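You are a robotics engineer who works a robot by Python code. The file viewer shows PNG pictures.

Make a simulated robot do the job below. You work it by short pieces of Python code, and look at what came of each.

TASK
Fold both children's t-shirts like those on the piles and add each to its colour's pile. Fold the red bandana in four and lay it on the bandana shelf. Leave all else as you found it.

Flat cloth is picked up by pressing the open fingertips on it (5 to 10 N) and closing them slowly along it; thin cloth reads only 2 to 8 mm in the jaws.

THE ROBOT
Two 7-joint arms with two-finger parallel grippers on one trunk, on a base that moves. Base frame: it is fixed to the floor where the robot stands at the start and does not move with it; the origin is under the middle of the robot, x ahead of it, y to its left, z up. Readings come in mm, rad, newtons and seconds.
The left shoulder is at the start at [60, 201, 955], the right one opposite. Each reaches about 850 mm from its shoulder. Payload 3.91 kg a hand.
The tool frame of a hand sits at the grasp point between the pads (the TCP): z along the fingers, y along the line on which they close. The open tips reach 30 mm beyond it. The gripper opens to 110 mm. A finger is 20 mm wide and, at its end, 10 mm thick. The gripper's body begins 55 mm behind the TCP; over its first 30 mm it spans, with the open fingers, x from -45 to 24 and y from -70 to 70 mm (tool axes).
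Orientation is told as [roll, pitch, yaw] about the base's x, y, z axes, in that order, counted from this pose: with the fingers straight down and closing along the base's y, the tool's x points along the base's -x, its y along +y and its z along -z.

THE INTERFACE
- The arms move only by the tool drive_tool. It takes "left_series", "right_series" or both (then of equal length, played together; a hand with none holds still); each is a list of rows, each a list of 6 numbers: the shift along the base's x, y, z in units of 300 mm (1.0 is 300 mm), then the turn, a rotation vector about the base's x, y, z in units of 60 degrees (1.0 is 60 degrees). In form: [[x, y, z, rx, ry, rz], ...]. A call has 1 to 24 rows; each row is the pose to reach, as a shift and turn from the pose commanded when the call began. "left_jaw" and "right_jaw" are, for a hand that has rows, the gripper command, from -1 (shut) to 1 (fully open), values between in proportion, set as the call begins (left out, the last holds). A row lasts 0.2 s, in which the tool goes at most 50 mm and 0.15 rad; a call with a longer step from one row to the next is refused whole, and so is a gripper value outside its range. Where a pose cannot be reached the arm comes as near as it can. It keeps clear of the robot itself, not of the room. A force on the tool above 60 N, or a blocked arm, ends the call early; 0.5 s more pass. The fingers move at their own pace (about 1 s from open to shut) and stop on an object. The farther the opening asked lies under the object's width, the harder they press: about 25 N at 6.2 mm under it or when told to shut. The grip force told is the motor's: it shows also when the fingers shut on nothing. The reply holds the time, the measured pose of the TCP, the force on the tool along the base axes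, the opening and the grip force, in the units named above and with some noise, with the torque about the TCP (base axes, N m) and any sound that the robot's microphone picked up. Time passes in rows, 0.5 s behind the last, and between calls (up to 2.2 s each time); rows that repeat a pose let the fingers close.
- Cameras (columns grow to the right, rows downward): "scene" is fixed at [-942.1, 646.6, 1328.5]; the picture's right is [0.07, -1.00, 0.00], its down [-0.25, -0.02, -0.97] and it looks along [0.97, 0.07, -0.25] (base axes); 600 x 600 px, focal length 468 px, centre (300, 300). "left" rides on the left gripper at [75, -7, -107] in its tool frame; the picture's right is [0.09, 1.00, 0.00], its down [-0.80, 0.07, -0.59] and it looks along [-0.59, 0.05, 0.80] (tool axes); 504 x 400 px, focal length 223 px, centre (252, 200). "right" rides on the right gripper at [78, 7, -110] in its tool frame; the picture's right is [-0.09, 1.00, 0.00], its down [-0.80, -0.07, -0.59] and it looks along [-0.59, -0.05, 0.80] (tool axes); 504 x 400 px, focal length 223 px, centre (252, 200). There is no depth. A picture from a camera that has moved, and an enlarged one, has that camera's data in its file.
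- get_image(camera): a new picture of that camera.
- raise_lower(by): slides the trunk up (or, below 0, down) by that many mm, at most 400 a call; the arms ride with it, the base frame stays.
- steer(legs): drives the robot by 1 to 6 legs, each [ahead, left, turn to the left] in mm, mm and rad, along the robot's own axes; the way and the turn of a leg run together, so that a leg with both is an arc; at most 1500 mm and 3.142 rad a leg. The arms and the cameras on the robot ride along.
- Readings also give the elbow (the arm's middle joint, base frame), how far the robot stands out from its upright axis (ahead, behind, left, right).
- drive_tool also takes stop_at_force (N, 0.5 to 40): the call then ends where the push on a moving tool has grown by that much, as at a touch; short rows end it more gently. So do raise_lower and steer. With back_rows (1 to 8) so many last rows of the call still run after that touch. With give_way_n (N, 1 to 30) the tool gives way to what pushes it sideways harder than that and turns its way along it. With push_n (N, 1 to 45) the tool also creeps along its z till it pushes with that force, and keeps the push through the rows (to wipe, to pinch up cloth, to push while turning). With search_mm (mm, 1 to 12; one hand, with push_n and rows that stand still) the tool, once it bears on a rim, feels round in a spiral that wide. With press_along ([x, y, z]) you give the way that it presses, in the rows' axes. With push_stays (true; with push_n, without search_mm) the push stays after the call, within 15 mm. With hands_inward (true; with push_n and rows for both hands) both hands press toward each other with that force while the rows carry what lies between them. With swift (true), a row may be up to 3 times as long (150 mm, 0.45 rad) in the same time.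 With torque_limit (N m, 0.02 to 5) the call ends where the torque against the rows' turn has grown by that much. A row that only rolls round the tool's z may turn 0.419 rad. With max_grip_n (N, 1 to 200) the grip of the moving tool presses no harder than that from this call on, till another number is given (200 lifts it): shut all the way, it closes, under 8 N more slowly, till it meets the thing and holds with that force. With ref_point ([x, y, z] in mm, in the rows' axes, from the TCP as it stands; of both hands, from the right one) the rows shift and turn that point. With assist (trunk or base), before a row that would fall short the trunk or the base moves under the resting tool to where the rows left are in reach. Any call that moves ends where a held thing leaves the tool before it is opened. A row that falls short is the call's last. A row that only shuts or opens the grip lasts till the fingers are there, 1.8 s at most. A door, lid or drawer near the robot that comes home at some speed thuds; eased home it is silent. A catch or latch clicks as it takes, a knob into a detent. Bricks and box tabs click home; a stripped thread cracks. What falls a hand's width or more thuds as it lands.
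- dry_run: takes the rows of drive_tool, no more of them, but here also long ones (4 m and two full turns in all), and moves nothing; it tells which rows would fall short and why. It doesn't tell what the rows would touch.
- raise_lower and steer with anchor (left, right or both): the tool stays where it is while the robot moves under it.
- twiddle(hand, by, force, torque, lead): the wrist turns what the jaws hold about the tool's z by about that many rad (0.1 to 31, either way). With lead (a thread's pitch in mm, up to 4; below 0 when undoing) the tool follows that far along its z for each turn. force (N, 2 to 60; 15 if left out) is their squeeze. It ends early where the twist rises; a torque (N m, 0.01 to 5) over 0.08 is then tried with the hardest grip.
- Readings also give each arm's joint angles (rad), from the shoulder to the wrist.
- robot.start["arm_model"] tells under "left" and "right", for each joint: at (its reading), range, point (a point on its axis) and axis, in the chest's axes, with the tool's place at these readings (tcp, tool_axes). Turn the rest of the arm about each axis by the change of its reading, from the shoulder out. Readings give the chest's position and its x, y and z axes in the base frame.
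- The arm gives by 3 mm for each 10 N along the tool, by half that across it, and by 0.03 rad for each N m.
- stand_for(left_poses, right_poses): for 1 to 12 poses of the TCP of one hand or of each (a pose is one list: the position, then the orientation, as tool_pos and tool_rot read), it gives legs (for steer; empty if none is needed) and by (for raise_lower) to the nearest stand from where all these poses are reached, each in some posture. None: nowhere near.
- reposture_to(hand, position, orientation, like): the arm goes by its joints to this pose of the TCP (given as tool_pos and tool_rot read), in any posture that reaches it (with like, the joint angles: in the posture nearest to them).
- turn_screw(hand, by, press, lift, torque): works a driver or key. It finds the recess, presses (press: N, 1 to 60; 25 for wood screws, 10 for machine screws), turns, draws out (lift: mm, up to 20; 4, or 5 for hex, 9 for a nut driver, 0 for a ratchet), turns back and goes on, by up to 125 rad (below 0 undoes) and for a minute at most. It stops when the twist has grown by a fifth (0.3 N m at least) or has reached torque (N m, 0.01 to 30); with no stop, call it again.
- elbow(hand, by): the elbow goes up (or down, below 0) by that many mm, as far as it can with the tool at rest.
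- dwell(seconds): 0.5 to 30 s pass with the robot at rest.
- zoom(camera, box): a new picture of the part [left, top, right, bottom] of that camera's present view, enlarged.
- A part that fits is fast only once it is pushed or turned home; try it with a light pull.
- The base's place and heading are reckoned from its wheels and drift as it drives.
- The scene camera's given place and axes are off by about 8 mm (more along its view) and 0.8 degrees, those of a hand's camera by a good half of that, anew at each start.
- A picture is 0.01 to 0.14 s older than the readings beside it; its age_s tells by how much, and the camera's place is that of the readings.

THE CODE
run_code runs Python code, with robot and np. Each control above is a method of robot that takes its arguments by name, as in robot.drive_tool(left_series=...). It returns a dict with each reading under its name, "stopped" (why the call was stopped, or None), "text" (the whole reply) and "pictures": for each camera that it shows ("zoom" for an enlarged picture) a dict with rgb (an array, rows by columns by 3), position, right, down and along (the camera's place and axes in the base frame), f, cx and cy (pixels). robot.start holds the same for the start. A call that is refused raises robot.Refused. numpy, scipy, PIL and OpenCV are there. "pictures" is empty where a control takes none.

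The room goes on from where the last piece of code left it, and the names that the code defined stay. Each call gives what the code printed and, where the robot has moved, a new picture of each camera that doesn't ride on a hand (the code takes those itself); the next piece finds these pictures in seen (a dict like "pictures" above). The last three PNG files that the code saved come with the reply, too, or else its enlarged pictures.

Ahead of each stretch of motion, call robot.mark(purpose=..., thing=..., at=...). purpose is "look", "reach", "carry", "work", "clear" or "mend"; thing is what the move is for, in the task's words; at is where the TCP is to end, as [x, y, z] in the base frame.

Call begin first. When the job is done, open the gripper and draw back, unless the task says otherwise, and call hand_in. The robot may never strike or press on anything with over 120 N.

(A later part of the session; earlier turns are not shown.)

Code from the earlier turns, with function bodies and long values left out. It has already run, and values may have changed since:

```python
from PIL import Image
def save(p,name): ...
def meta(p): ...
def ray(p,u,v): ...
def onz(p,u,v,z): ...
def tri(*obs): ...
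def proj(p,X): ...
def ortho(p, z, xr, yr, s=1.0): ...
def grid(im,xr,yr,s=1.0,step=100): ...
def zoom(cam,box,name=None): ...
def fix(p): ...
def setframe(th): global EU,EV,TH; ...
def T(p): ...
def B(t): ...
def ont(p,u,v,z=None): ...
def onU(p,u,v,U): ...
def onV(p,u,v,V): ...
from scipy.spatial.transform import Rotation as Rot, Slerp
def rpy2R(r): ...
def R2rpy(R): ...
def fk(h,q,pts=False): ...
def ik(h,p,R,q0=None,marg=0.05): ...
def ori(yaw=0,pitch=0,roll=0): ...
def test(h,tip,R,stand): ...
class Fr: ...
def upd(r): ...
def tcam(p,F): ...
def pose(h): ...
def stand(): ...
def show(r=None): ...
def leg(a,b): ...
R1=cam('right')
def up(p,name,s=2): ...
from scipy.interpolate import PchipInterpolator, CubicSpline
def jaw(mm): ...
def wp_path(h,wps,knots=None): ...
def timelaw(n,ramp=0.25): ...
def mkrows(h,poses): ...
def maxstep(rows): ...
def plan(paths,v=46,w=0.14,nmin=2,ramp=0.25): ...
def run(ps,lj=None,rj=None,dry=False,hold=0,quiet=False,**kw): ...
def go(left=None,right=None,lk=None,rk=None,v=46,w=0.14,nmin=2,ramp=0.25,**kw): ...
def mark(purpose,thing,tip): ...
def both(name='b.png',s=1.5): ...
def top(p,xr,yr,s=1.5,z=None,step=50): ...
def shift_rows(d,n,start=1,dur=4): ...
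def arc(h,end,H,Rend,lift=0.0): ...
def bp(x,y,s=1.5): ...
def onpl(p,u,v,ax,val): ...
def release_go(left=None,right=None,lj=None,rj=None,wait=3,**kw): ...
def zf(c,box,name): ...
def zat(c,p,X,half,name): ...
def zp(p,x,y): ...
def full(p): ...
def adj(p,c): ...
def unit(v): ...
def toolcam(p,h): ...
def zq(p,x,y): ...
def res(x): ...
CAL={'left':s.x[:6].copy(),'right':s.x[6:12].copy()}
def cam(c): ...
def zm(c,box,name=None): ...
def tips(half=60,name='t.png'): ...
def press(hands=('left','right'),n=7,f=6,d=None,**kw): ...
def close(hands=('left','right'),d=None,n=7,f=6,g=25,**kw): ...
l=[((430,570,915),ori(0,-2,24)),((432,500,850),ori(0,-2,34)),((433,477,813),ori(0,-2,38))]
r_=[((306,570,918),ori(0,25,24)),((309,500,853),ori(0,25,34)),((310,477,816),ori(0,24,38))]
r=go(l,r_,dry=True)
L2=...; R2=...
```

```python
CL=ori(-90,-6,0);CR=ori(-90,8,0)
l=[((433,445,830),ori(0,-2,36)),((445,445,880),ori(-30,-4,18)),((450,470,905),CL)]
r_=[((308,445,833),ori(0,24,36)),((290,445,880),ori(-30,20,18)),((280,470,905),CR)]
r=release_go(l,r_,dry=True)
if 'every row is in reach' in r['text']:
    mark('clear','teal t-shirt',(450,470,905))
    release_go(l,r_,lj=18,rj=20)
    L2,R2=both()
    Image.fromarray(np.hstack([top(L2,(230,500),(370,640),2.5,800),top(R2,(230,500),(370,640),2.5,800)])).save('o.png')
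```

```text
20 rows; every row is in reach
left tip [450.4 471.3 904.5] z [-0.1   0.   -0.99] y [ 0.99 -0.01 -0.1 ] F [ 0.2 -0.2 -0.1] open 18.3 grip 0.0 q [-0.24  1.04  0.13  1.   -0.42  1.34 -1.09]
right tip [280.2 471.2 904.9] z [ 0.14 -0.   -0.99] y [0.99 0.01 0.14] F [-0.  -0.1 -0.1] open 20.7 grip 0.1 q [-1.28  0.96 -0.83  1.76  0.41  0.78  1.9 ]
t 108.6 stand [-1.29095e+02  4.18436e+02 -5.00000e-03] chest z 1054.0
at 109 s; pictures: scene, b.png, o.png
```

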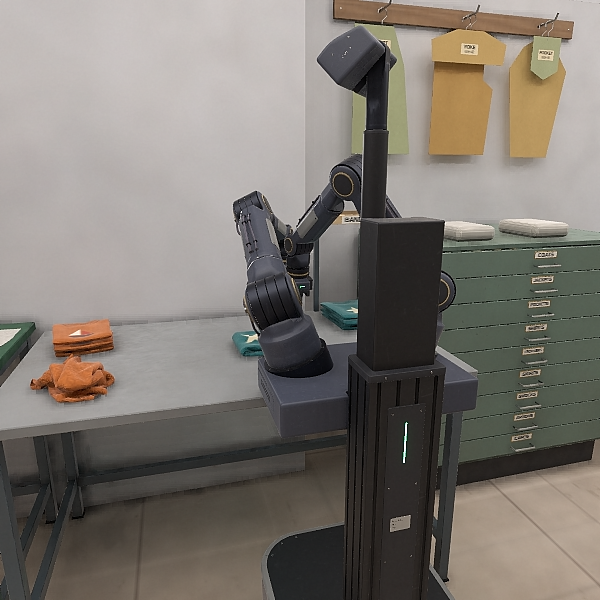

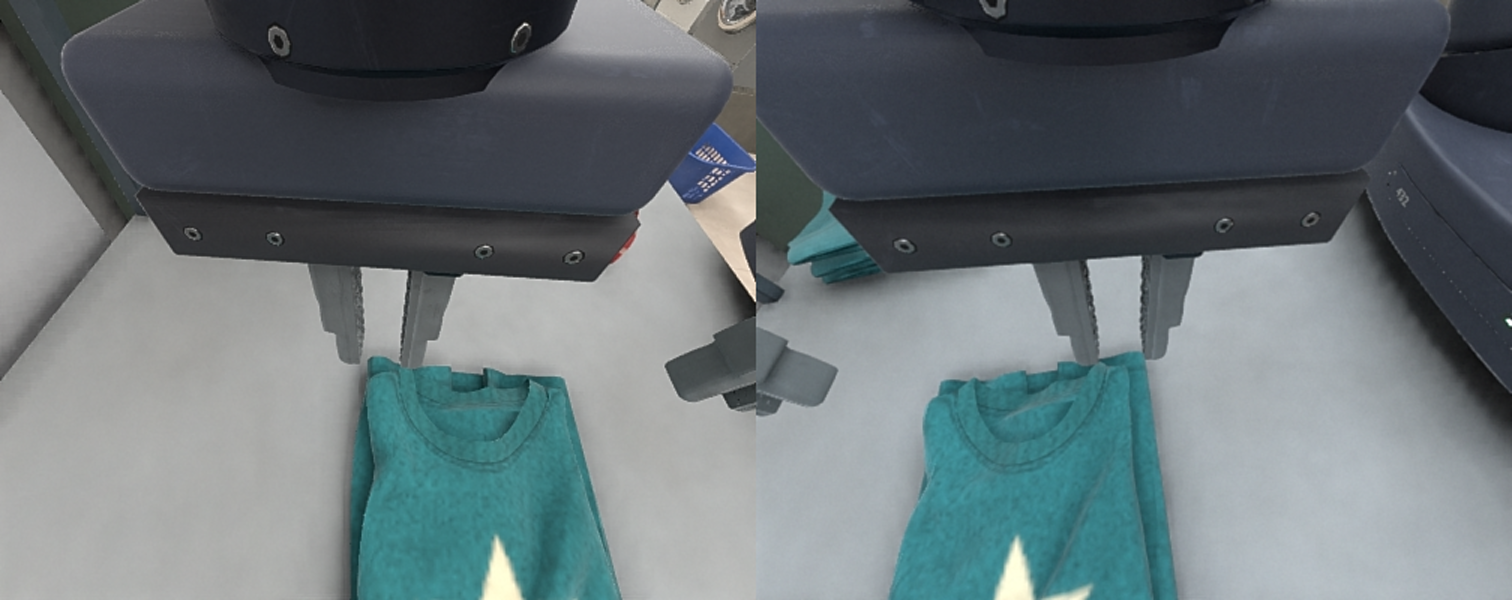

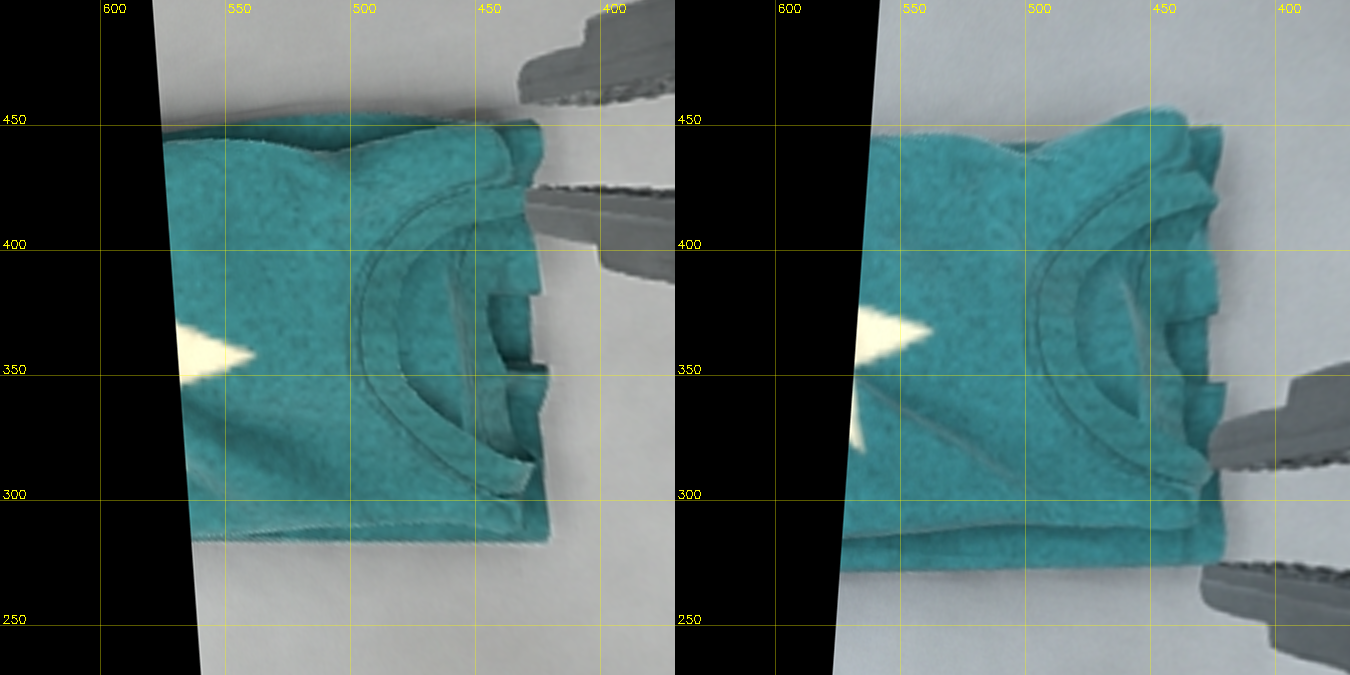

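```python
CL=ori(-179,-8,0);CR=ori(0,12,0)
l=[((445,475,850),ori(-165,-8,0)),((427,476,815),CL)]; r_=[((288,475,850),ori(-15,12,0)),((305,476,815),CR)]
r=go(l,r_,lk=[.8,1],rk=[.8,1],dry=True)
if 'every row is in reach' in r['text']:
    mark('reach','teal t-shirt',(427,476,790))
    go(l,r_,lk=[.8,1],rk=[.8,1],lj=50,rj=50)
    L2,R2=both()
```

```text
15 rows; every row is in reach
left tip [426.6 475.5 814.8] z [-0.14 -0.   -0.99] y [ 0.02 -1.   -0.  ] F [ 0.5 -0.2  0.1] open 50.3 grip 0.1 q [-0.05  1.16  0.38  1.14 -0.69  1.22 -2.48]
right tip [304.6 475.6 815.3] z [ 0.21 -0.   -0.98] y [ 0.01  1.   -0.  ] F [-0.2  0.2 -0.2] open 50.3 grip 0.1 q [-0.96  1.03 -0.42  1.76 -0.09  0.46  0.77]
t 112.4 stand [-1.29095e+02  4.18436e+02 -5.00000e-03] chest z 1054.0
at 112 s; pictures: scene, b.png
```

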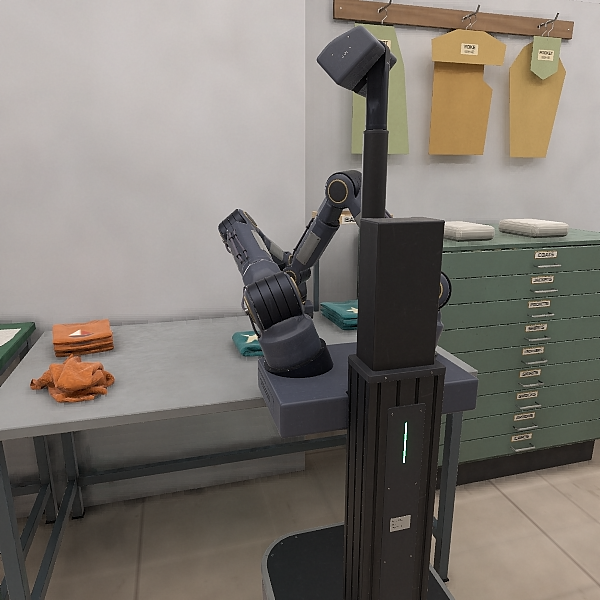

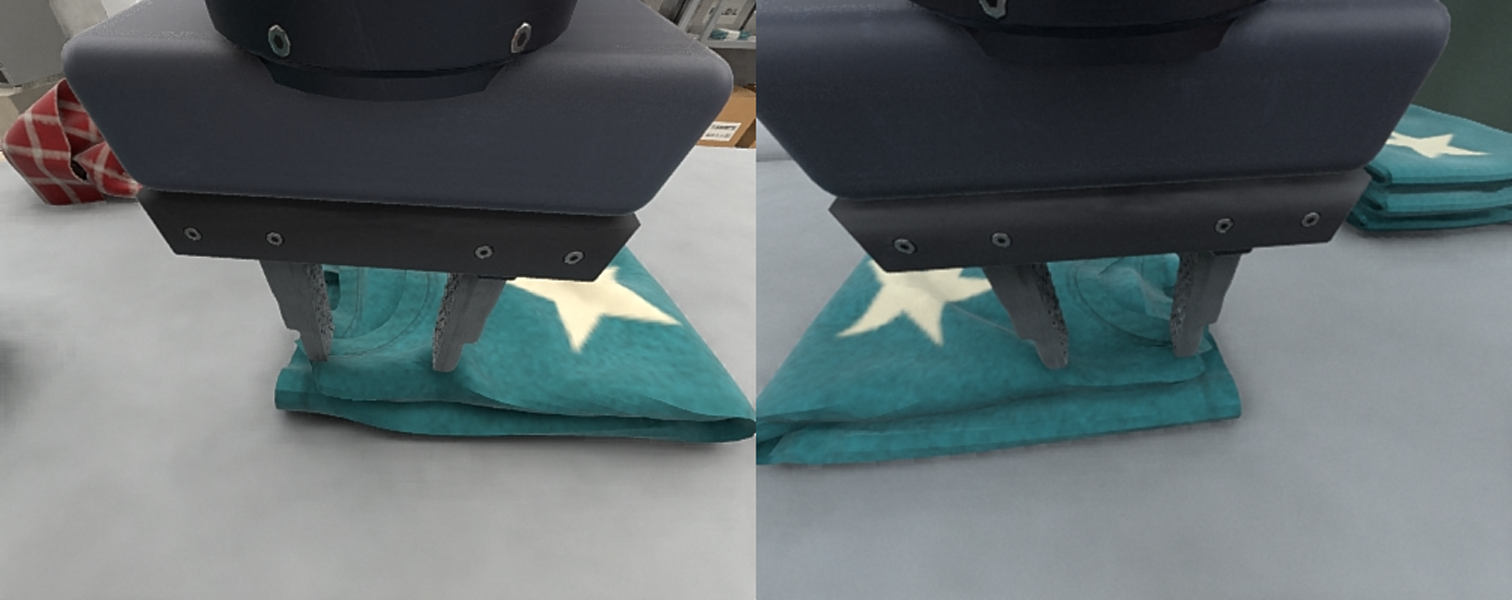

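```python
go([((427,476,796),CL)],[((304,476,797),CR)],v=12,quiet=True)
press(n=8,f=9)
mark('work','teal t-shirt',(427,484,788))
close(d={'left':[0,8,0],'right':[0,8,0]},f=9,g=40,n=8)
tips(90);
```

```text
left tip [427.3 475.8 789.3] z [-0.14  0.   -0.99] y [ 0.02 -1.   -0.  ] F [-0.1  0.   8.7] open 50.3 grip 0.0 q [-0.04  1.21  0.36  1.13 -0.71  1.18 -2.48]
right tip [303.8 475.7 789.6] z [ 0.21  0.   -0.98] y [-0.01  1.    0.  ] F [-1.3 -0.2  9.1] open 50.3 grip 0.1 q [-0.93  1.09 -0.41  1.76 -0.09  0.39  0.76]
t 115.2 stand [-1.29095e+02  4.18436e+02 -5.00000e-03] chest z 1054.1
left tip [427.4 482.4 789.5] z [-0.14 -0.01 -0.99] y [ 0.02 -1.    0.01] F [ 0.  -2.7  8.8] open 7.0 grip 17.5 q [-0.03  1.2   0.37  1.14 -0.71  1.17 -2.5 ]
right tip [304.7 482.5 789.7] z [ 0.21  0.   -0.98] y [-0.  1.  0.] F [ 0.5 -2.7  8.9] open 7.0 grip 18.6 q [-0.95  1.11 -0.41  1.74 -0.09  0.41  0.77]
t 118.4 stand [-1.29095e+02  4.18436e+02 -5.00000e-03] chest z 1054.0
at 118 s; pictures: scene, t.png
```

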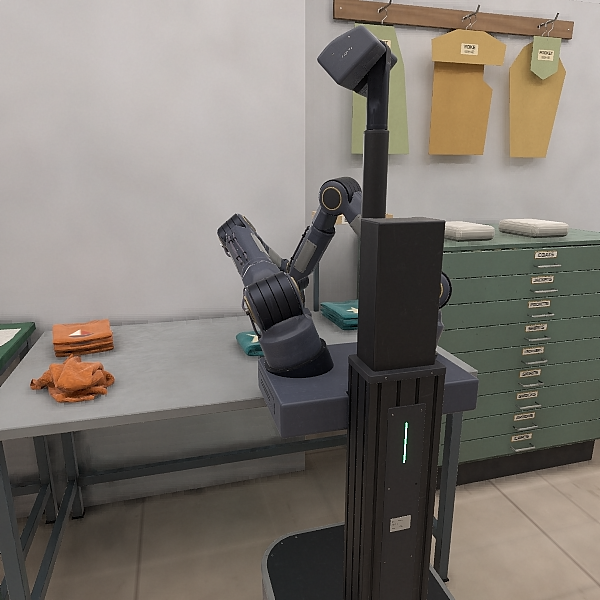

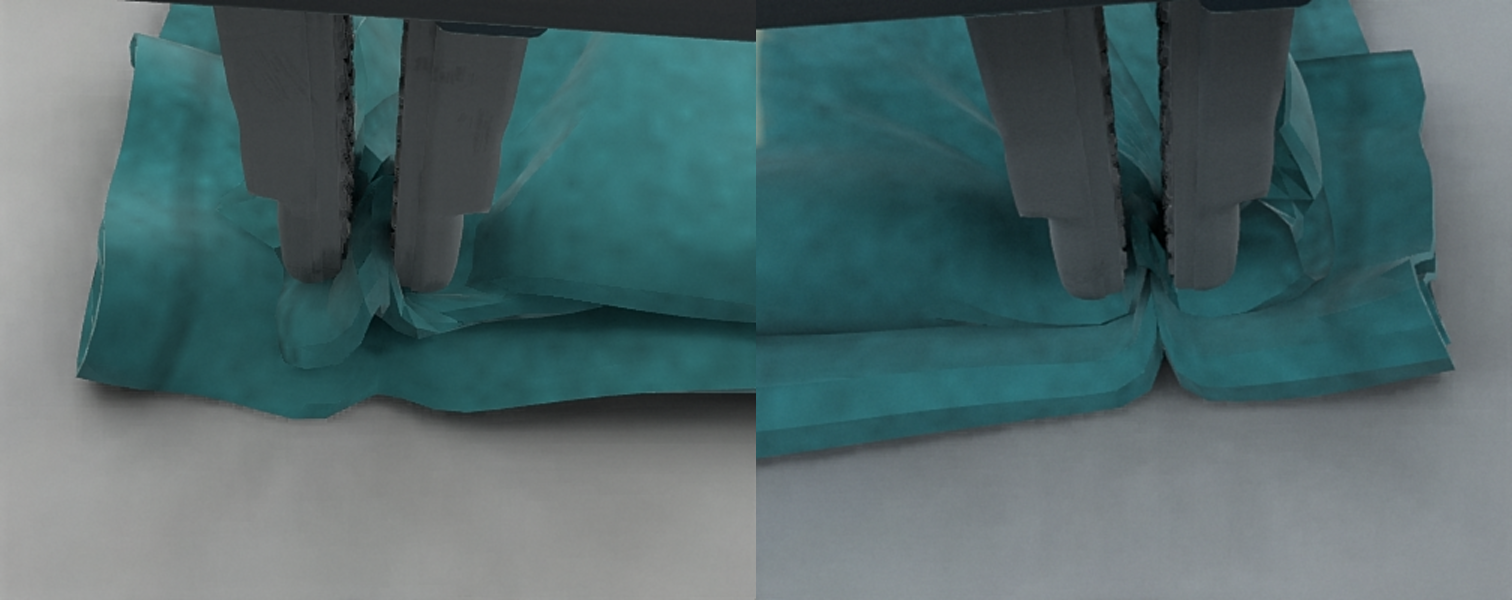

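```python
mark('carry','teal t-shirt',(427,490,825))
go([((427,490,825),CL)],[((304,490,825),CR)],v=12,max_grip_n=200)
tips(110);
```

```text
left tip [426.5 491.5 821.7] z [-0.14  0.01 -0.99] y [ 0.02 -1.   -0.01] F [ 0.1 -0.1 -0.4] open 7.0 grip 17.1 q [-0.03  1.13  0.37  1.16 -0.69  1.23 -2.5 ]
right tip [303.3 490.9 821.7] z [ 0.21  0.   -0.98] y [-0.01  1.    0.  ] F [ 0.3  0.1 -0.5] open 6.2 grip 16.9 q [-0.98  1.04 -0.42  1.73 -0.09  0.49  0.78]
t 119.6 stand [-1.29095e+02  4.18436e+02 -5.00000e-03] chest z 1053.9
at 120 s; pictures: scene, t.png
```

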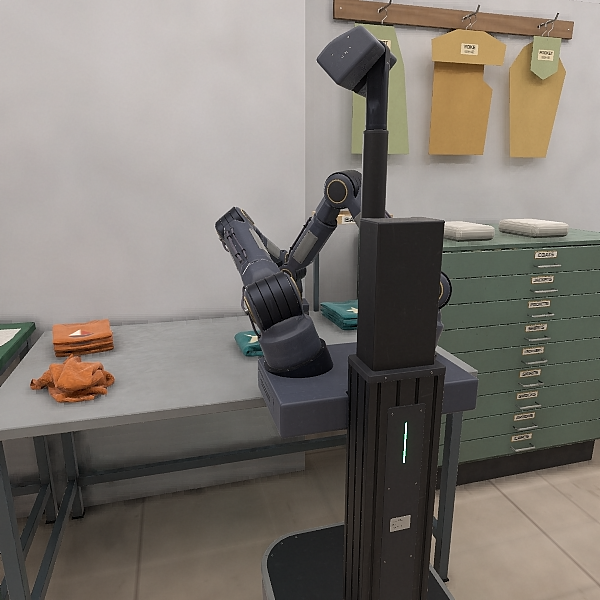

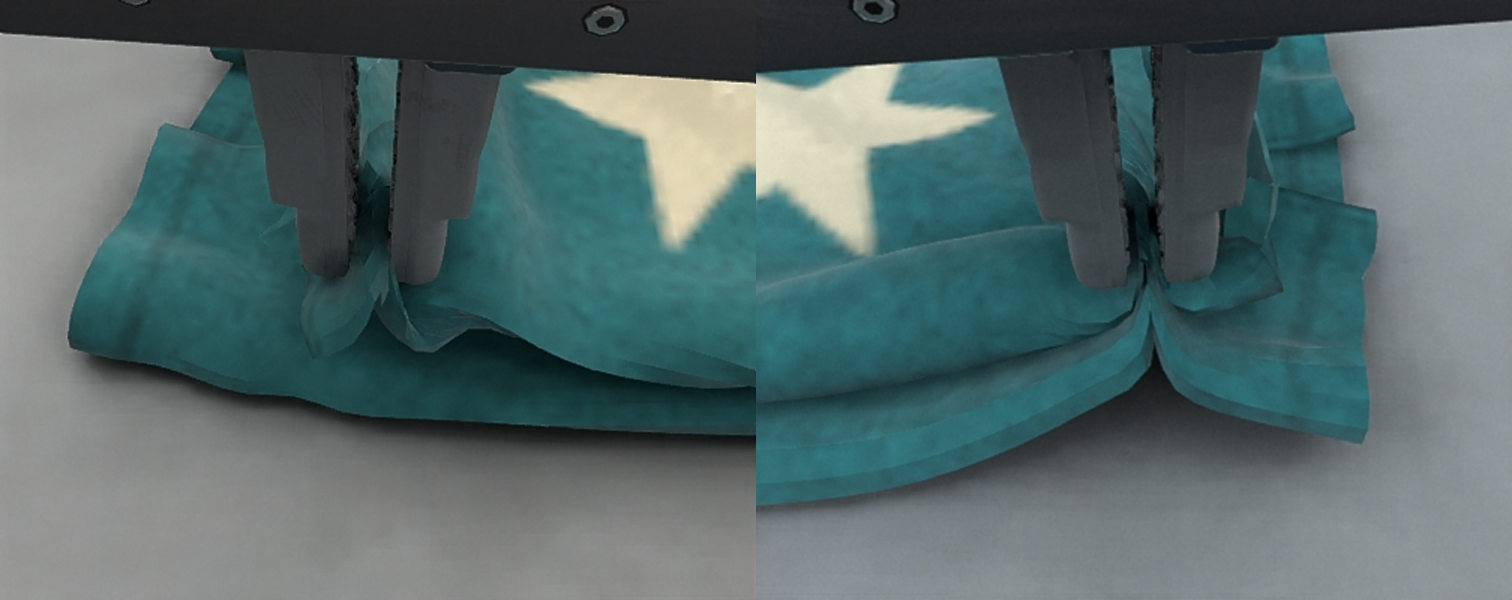

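```python
mark('mend','teal t-shirt',(428,470,790))
CL2=ori(-179,-8,2.5)
go([((428,484,800),CL)],[((304,484,798),CR)],v=12,quiet=True)
ps={'left':[(np.array([428,484,800.]),CL),(np.array([428,480,801.]),CL),(np.array([429,474,803.]),CL2),(np.array([430,469,804.]),CL2)]}
run(ps,lj=70)
q=tips(110);
Image.fromarray(top(q[0],(380,480),(400,560),5,792,20)).save('o.png')
```

```text
left tip [429.9 468.7 803.8] z [-0.14  0.03 -0.99] y [ 0.02 -1.   -0.04] F [ 0.3  0.1 -0.1] open 69.8 grip 0.1 q [-0.09  1.2   0.35  1.09 -0.71  1.24 -2.47]
right tip [303.7 483.7 798.1] z [ 0.2   0.   -0.98] y [0. 1. 0.] F [0.1 0.5 0.9] open 6.2 grip 17.2 q [-0.94  1.08 -0.41  1.73 -0.08  0.44  0.77]
t 122.2 stand [-1.29095e+02  4.18436e+02 -5.00000e-03] chest z 1054.0
at 122 s; pictures: scene, t.png, o.png
```

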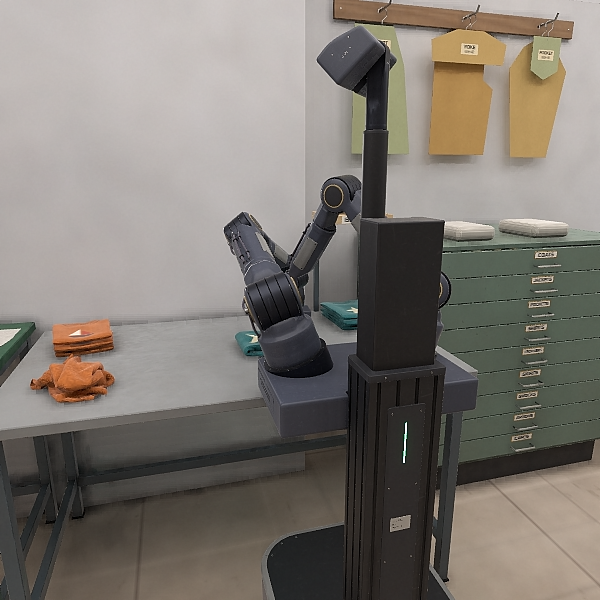

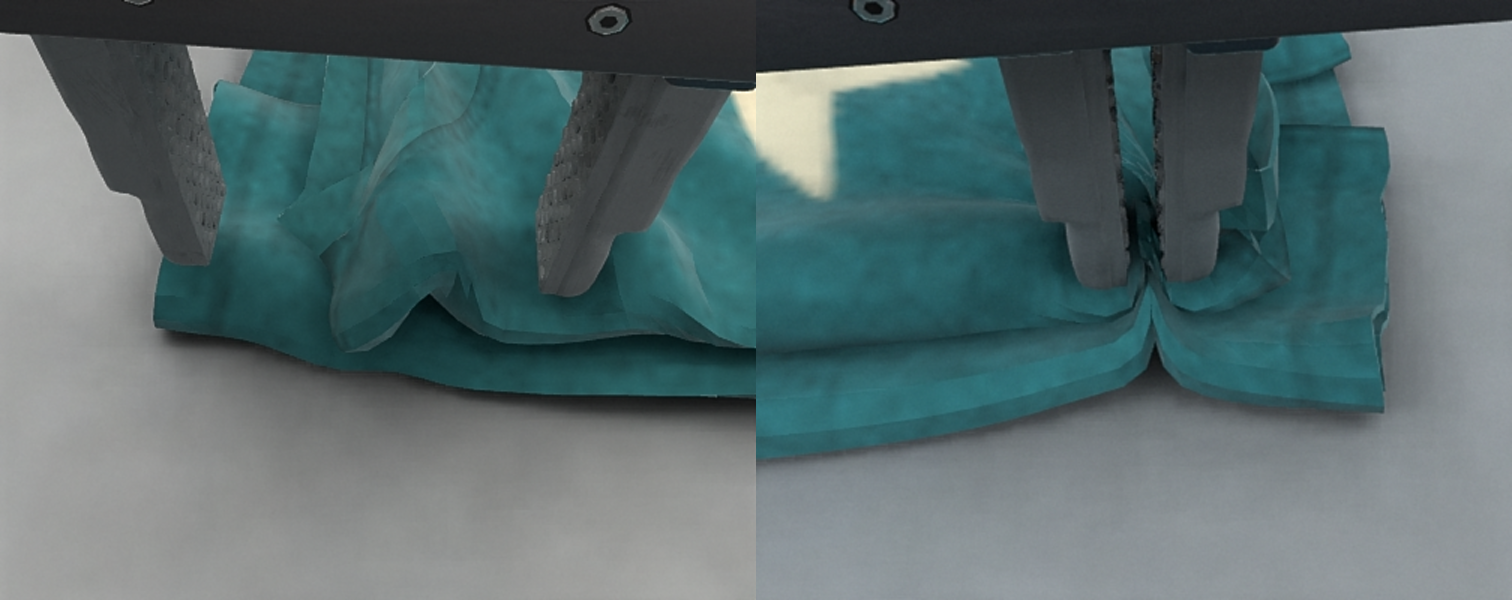

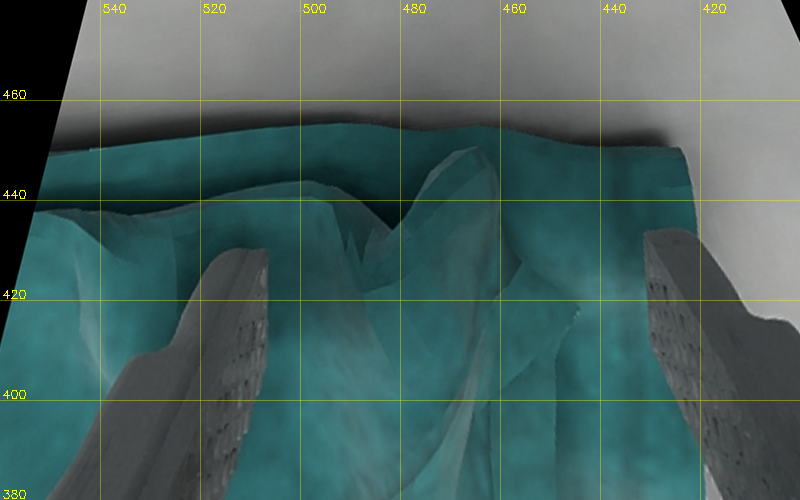

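```python
go([((431,471,792),CL2)],v=12,quiet=True)
press(('left',),n=8,f=9)
close(('left',),d={'left':[-3,16,0]},f=9,g=40,n=9)
tips(110);
```

```text
left tip [431.2 471.  787.1] z [-0.15  0.04 -0.99] y [ 0.02 -1.   -0.05] F [-1.8 -0.1  9.3] open 69.8 grip 0.1 q [-0.08  1.24  0.34  1.07 -0.71  1.23 -2.48]
right tip [303.6 483.7 797.9] z [ 0.2   0.   -0.98] y [0. 1. 0.] F [0.1 0.6 1. ] open 6.2 grip 17.1 q [-0.94  1.08 -0.41  1.73 -0.08  0.44  0.77]
t 124.8 stand [-1.29095e+02  4.18436e+02 -5.00000e-03] chest z 1054.0
left tip [429.  485.8 788.1] z [-0.14  0.05 -0.99] y [ 0.02 -1.   -0.05] F [ 0.1 -2.8  9.4] open 12.1 grip 23.4 q [-0.06  1.21  0.34  1.11 -0.72  1.21 -2.48]
right tip [303.6 483.5 798.1] z [ 0.2   0.   -0.98] y [0. 1. 0.] F [0.3 0.4 0.8] open 6.2 grip 17.1 q [-0.94  1.08 -0.41  1.73 -0.08  0.44  0.77]
t 128.9 stand [-1.29095e+02  4.18436e+02 -5.00000e-03] chest z 1054.0
at 129 s; pictures: scene, t.png
```

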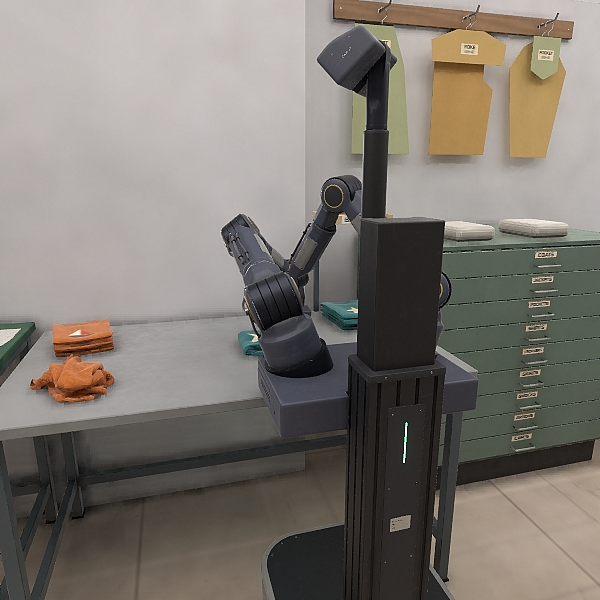

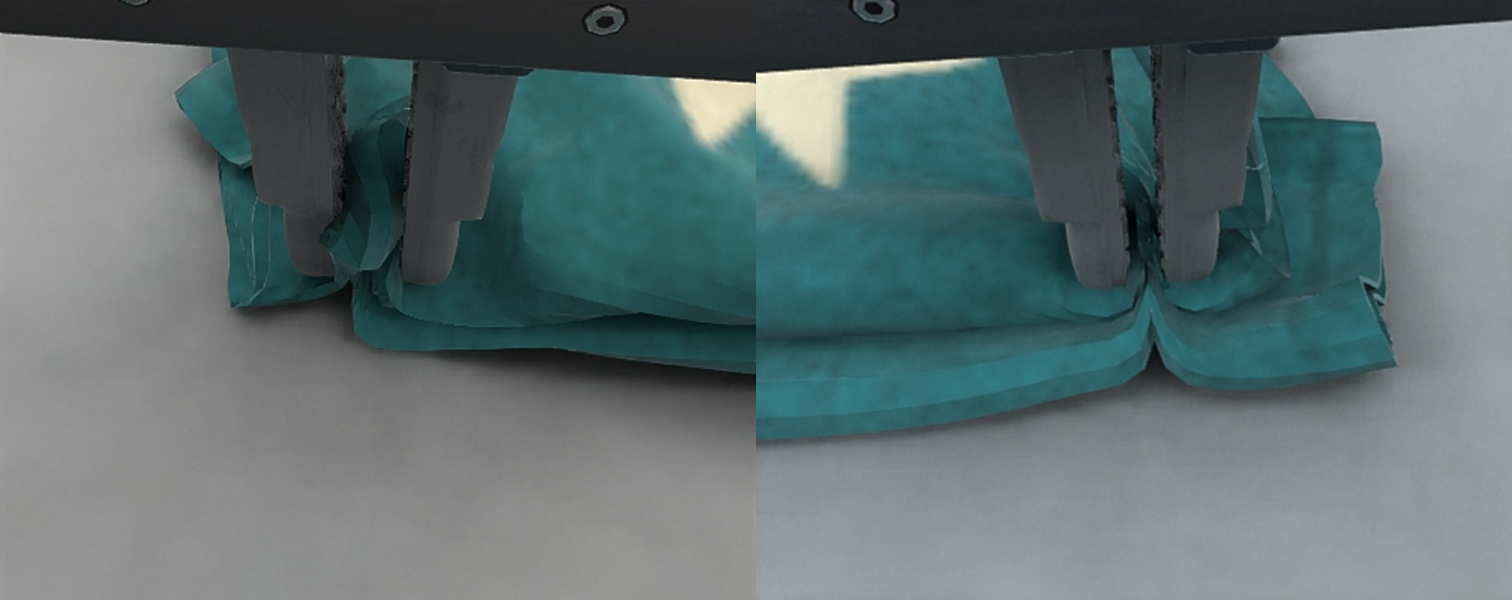

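```python
def duo(keys,knots=None,Rl=None,Rr=None,sep=None):
    """keys: (centre, extra rotation matrix); hands keep their relation"""
    pl,RL=pose('left');pr,RR=pose('right'); c0=(pl+pr)/2
    ol=pl-c0; 
    P=np.array([c0]+[k[0] for k in keys],float); Rs=Rot.from_matrix([np.eye(3)]+[k[1] for k in keys])
    if knots is None:
        d=[max(np.linalg.norm(P[i+1]-P[i]),330*(Rs[i+1]*Rs[i].inv()).magnitude(),1e-3) for i in range(len(P)-1)]
        k=np.r_[0,np.cumsum(d)];k/=k[-1]
    else: k=np.r_[0,knots]
    sp=PchipInterpolator(k,P); sr=PchipInterpolator(k,Rs.as_rotvec())
    def mk(sg,R0,R1):
        sl=Slerp([0,1],Rot.from_matrix([R0,R0 if R1 is None else R1]))
        def f(s):
            Q=Rot.from_rotvec(sr(s)).as_matrix(); a=min(1,s*3)
            o=ol if sep is None else ol*(1-a)+np.array(sep,float)/2*a
            return sp(s)+sg*Q@o,Q@sl(a).as_matrix()
        return f
    return mk(1,RL,Rl),mk(-1,RR,Rr)
def Q(z=0,x=0,y=0): return (Rot.from_euler('z',z,degrees=True)*Rot.from_euler('y',y,degrees=True)*Rot.from_euler('x',x,degrees=True)).as_matrix()
R1c=adj(R1,CAL['right'])
print([onz(R1c,u/2,v/2,832).round() for u,v in ((68,392),(208,370),(168,514))])
fl,fr=duo([((366,485,890),Q(0,-5)),((375,430,985),Q(18,-18)),((410,290,1025),Q(58,-32)),((438,170,1025),Q(90,-38))],Rl=ori(-180,-8,0),Rr=ori(0,12,0),sep=(126,0,0))
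r=go(fl,fr,v=40,dry=True)
print(fl(1),fr(1))
```

```text
[array([445.,  83., 832.]), array([432., 257., 832.]), array([661.,  84., 832.])]
22 rows; every row is in reach
(array([ 438.,  233., 1025.]), array([[ 8.56835167e-02,  7.88010754e-01,  6.09669900e-01],
       [ 9.90268069e-01, -4.93285116e-17, -1.39173101e-01],
       [-1.09669900e-01,  6.15661475e-01, -7.80341887e-01]])) (array([ 438.,  107., 1025.]), array([[ 1.28003218e-01, -7.88010754e-01,  6.02207795e-01],
       [-9.78147601e-01,  1.64876231e-16,  2.07911691e-01],
       [-1.63836648e-01, -6.15661475e-01, -7.70790828e-01]]))
at 129 s; pictures: scene
```

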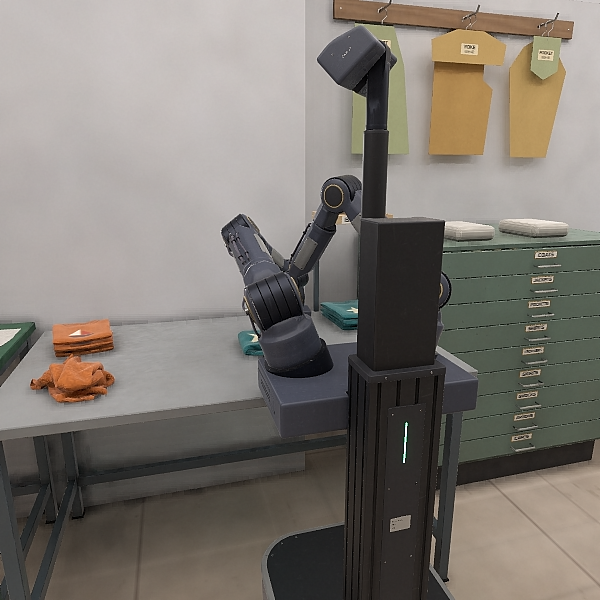

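```python
def handpts(p,R):
    pts=[]
    for zb in (85,115,150):
        for x in (-45,24 if zb<110 else 35):
            for y in (-70,0,70): pts.append([x,y,-zb])
    for x in (70,102):
        for y in (-25,25):
            for zb in (128,168): pts.append([x,y,-zb])
    for zb in (170,210,250,290):
        for a in np.linspace(0,2*np.pi,8,endpoint=False): pts.append([55*np.cos(a),55*np.sin(a),-zb])
    return p+np.array(pts)@R.T
BOX={'tray':((495,40,1160),(745,295,1195)),'brL':((580,255,1138),(745,290,1165)),'brR':((580,48,1138),(745,82,1165)),'cab':((445,-900,0),(1300,-80,1070)),'table':((0,0,700),(745,1310,780)),'wall':((750,-100,0),(900,2000,2500))}
def clear(fs,n=25):
    out={}
    for f in fs:
        for s in np.linspace(0,1,n):
            P=handpts(*f(s))
            for k,(a,b) in BOX.items():
                d=np.linalg.norm(np.maximum(0,np.maximum(np.array(a)-P,P-np.array(b))),axis=1).min(); out[k]=min(out.get(k,1e9),round(d))
    return out
print(clear([fl,fr]))
mark('carry','teal t-shirt',(438,233,1025))
go(fl,fr,v=40)
L2,R2=both()
zm('scene',[290,220,400,340],'z1.png');
```

```text
{'tray': 50, 'brL': 122, 'brR': 135, 'cab': 95, 'table': 85, 'wall': 196}
left tip [ 437.8  234.4 1020.7] z [ 0.61 -0.14 -0.78] y [ 0.79 -0.01  0.61] F [ 0.7 -1.2 -0.4] open 10.9 grip 20.8 q [-0.92  0.94 -0.19  1.24 -0.67  0.72 -0.45]
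right tip [ 438.3  106.9 1024.2] z [ 0.61  0.21 -0.77] y [-0.78  0.   -0.62] F [-0.4  0.7 -0.5] open 5.1 grip 24.9 q [ 0.28  0.28  0.03  1.71  0.16  0.5  -2.13]
t 134.5 stand [-1.29095e+02  4.18436e+02 -5.00000e-03] chest z 1054.0
at 136 s; pictures: scene, b.png, z1.png
```

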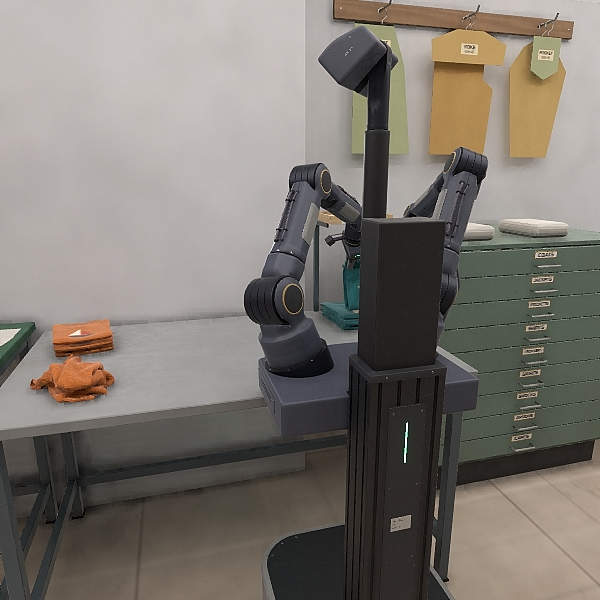

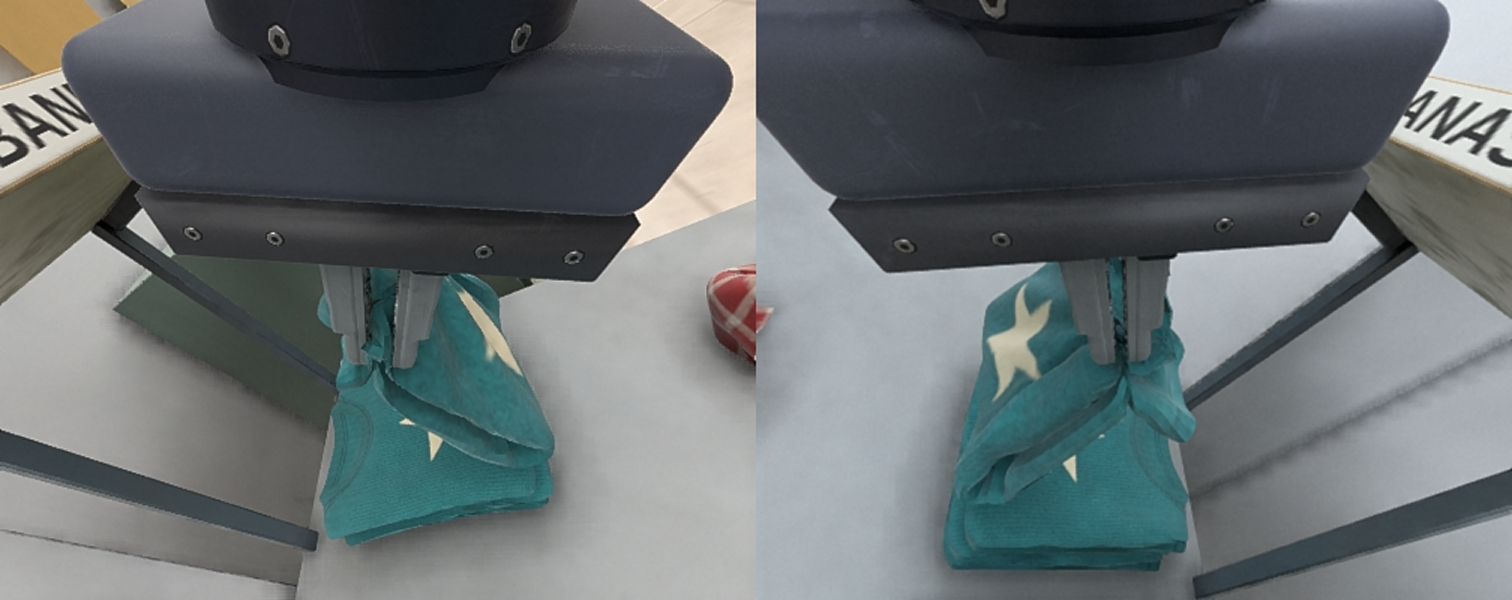

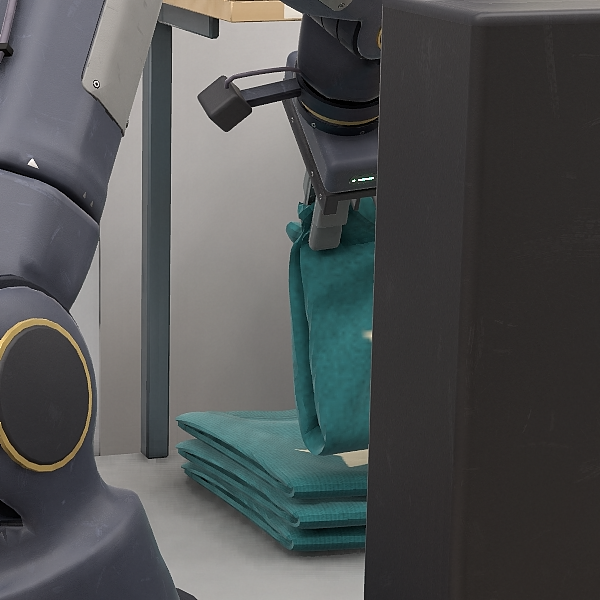

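```python
xr=(380,720);yr=(30,330)
Image.fromarray(np.hstack([top(L2,xr,yr,2,832),top(R2,xr,yr,2,832)])).save('o.png')
print('packet bottom',onz(L2,*bp(545,460),858).round(),onz(R2,*bp(975,498),858).round())
```

```text
packet bottom [411. 238. 858.] [433.  90. 858.]
at 136 s; pictures: o.png
```

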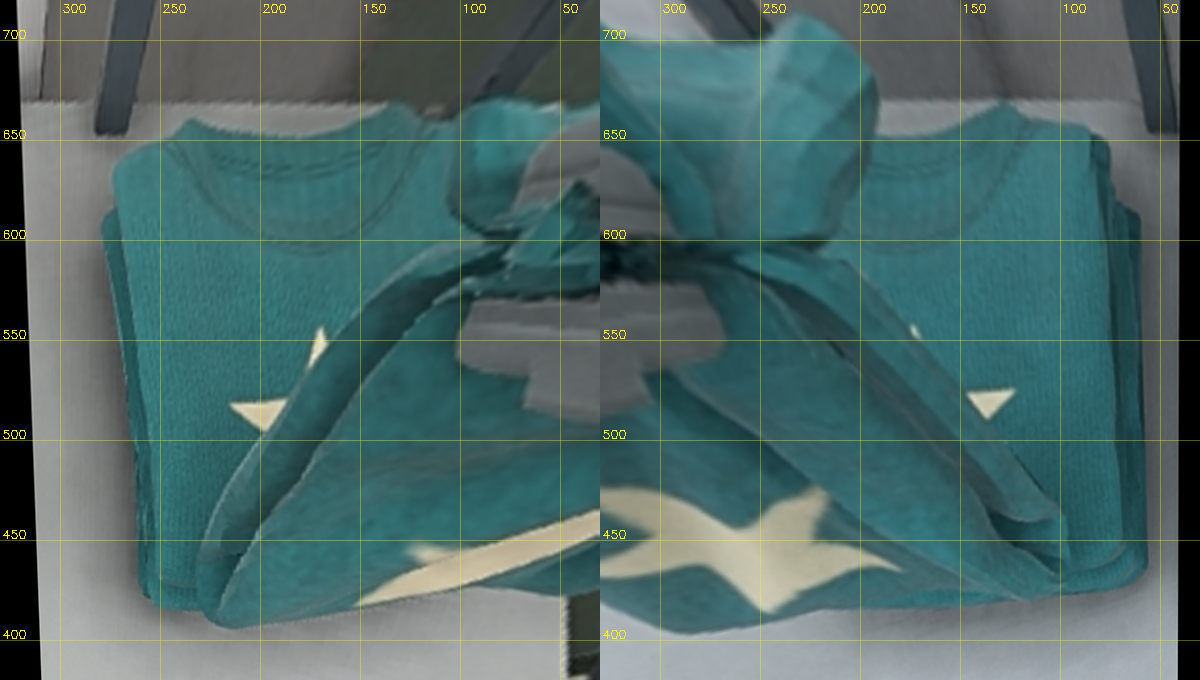

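```python
fl,fr=duo([((456,168,992),Q(1,0,0)),((515,171,957),Q(3,0,-2)),((570,174,903),Q(4,0,-1)),((597,175,858),Q(4,0,2))])
print(clear([fl,fr]))
r=go(fl,fr,v=24,dry=True)
if 'every row is in reach' in r['text']:
    mark('carry','teal t-shirt',(597,238,858))
    go(fl,fr,v=24)
    L2,R2=both()
    zm('scene',[290,250,380,340],'z1.png');
```

```text
{'tray': 37, 'brL': 94, 'brR': 82, 'cab': 48, 'table': 101, 'wall': 135}
13 rows; every row is in reach
left tip [591.6 238.2 859.9] z [ 0.59 -0.1  -0.8 ] y [0.81 0.06 0.59] F [-1.5 -0.6  5.6] open 10.9 grip 20.9 q [-0.59  1.55 -0.1   0.47 -0.6   0.78 -0.69]
right tip [601.  111.9 861.6] z [ 0.56  0.25 -0.79] y [-0.8  -0.06 -0.59] F [-1.5  0.9  1.6] open 5.1 grip 25.6 q [ 0.29  0.98  0.04  1.04  0.19  0.54 -2.24]
t 141.5 stand [-1.29189e+02  4.18470e+02 -5.00000e-03] chest z 1054.4
at 142 s; pictures: scene, b.png, z1.png
```

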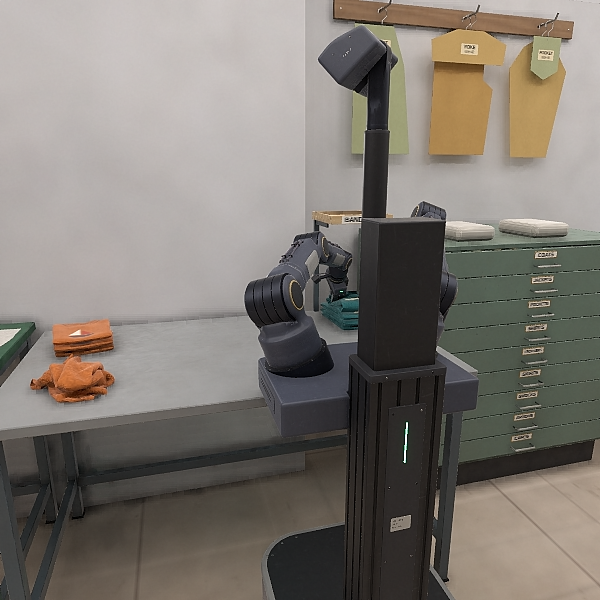

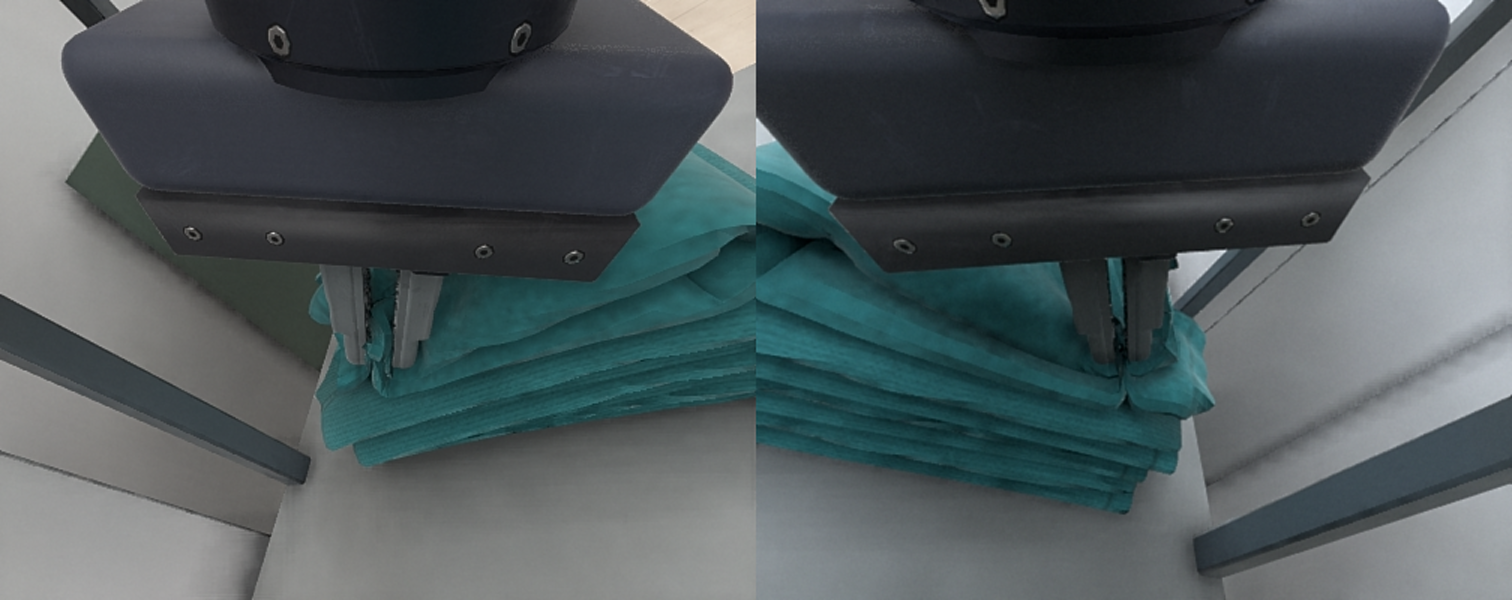

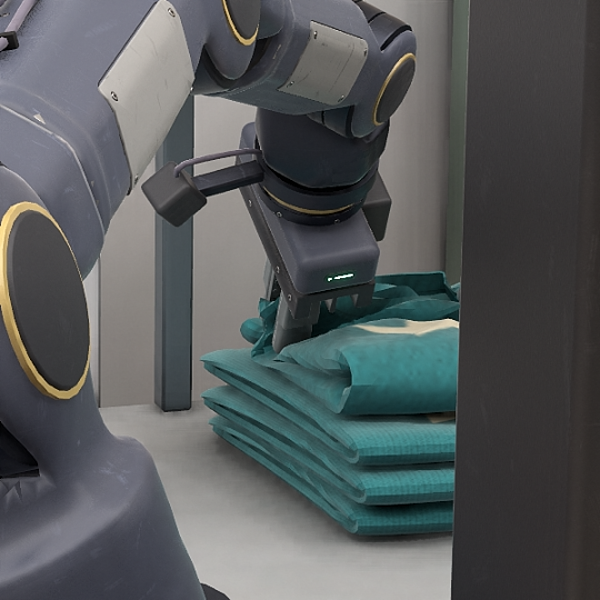

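```python
pl,RL=pose('left');pr,RR=pose('right')
seq=[(2,0,4),(7,0,9),(13,0,14),(16,0,18),(16,0,28),(8,0,48),(-15,0,72),(-50,0,95),(-85,0,112),(-110,0,120)]
ps={'left':[(pl+np.array(d),RL) for d in seq],'right':[(pr+np.array(d),RR) for d in seq]}
print(clear([lambda s,h=h:ps[h][int(round(s*9))] for h in ps]))
r=run(ps,dry=True)
if 'every row is in reach' in r['text']:
    mark('clear','teal t-shirt',pl+np.array(seq[-1]))
    run(ps,lj=42,rj=38)
    L2,R2=both()
    xr=(380,720);yr=(30,330)
    Image.fromarray(np.hstack([top(L2,xr,yr,2,858),top(R2,xr,yr,2,858)])).save('o.png')
    zm('scene',[290,250,380,340],'z1.png');
```

```text
{'tray': 5, 'brL': 60, 'brR': 53, 'cab': 50, 'table': 107, 'wall': 120}
10 rows; every row is in reach
left tip [481.8 237.9 976.6] z [ 0.59 -0.1  -0.8 ] y [0.81 0.05 0.59] F [ 0.5 -0.8 -0.1] open 41.7 grip 0.1 q [-0.83  1.09 -0.18  1.08 -0.65  0.74 -0.45]
right tip [491.6 111.8 979.7] z [ 0.56  0.25 -0.79] y [-0.81 -0.06 -0.59] F [-0.4  0.  -0.2] open 37.8 grip 0.0 q [ 0.27  0.5   0.01  1.51  0.2   0.55 -2.22]
t 144.8 stand [-1.29095e+02  4.18436e+02 -5.00000e-03] chest z 1053.8
at 145 s; pictures: scene, b.png, o.png, z1.png
```

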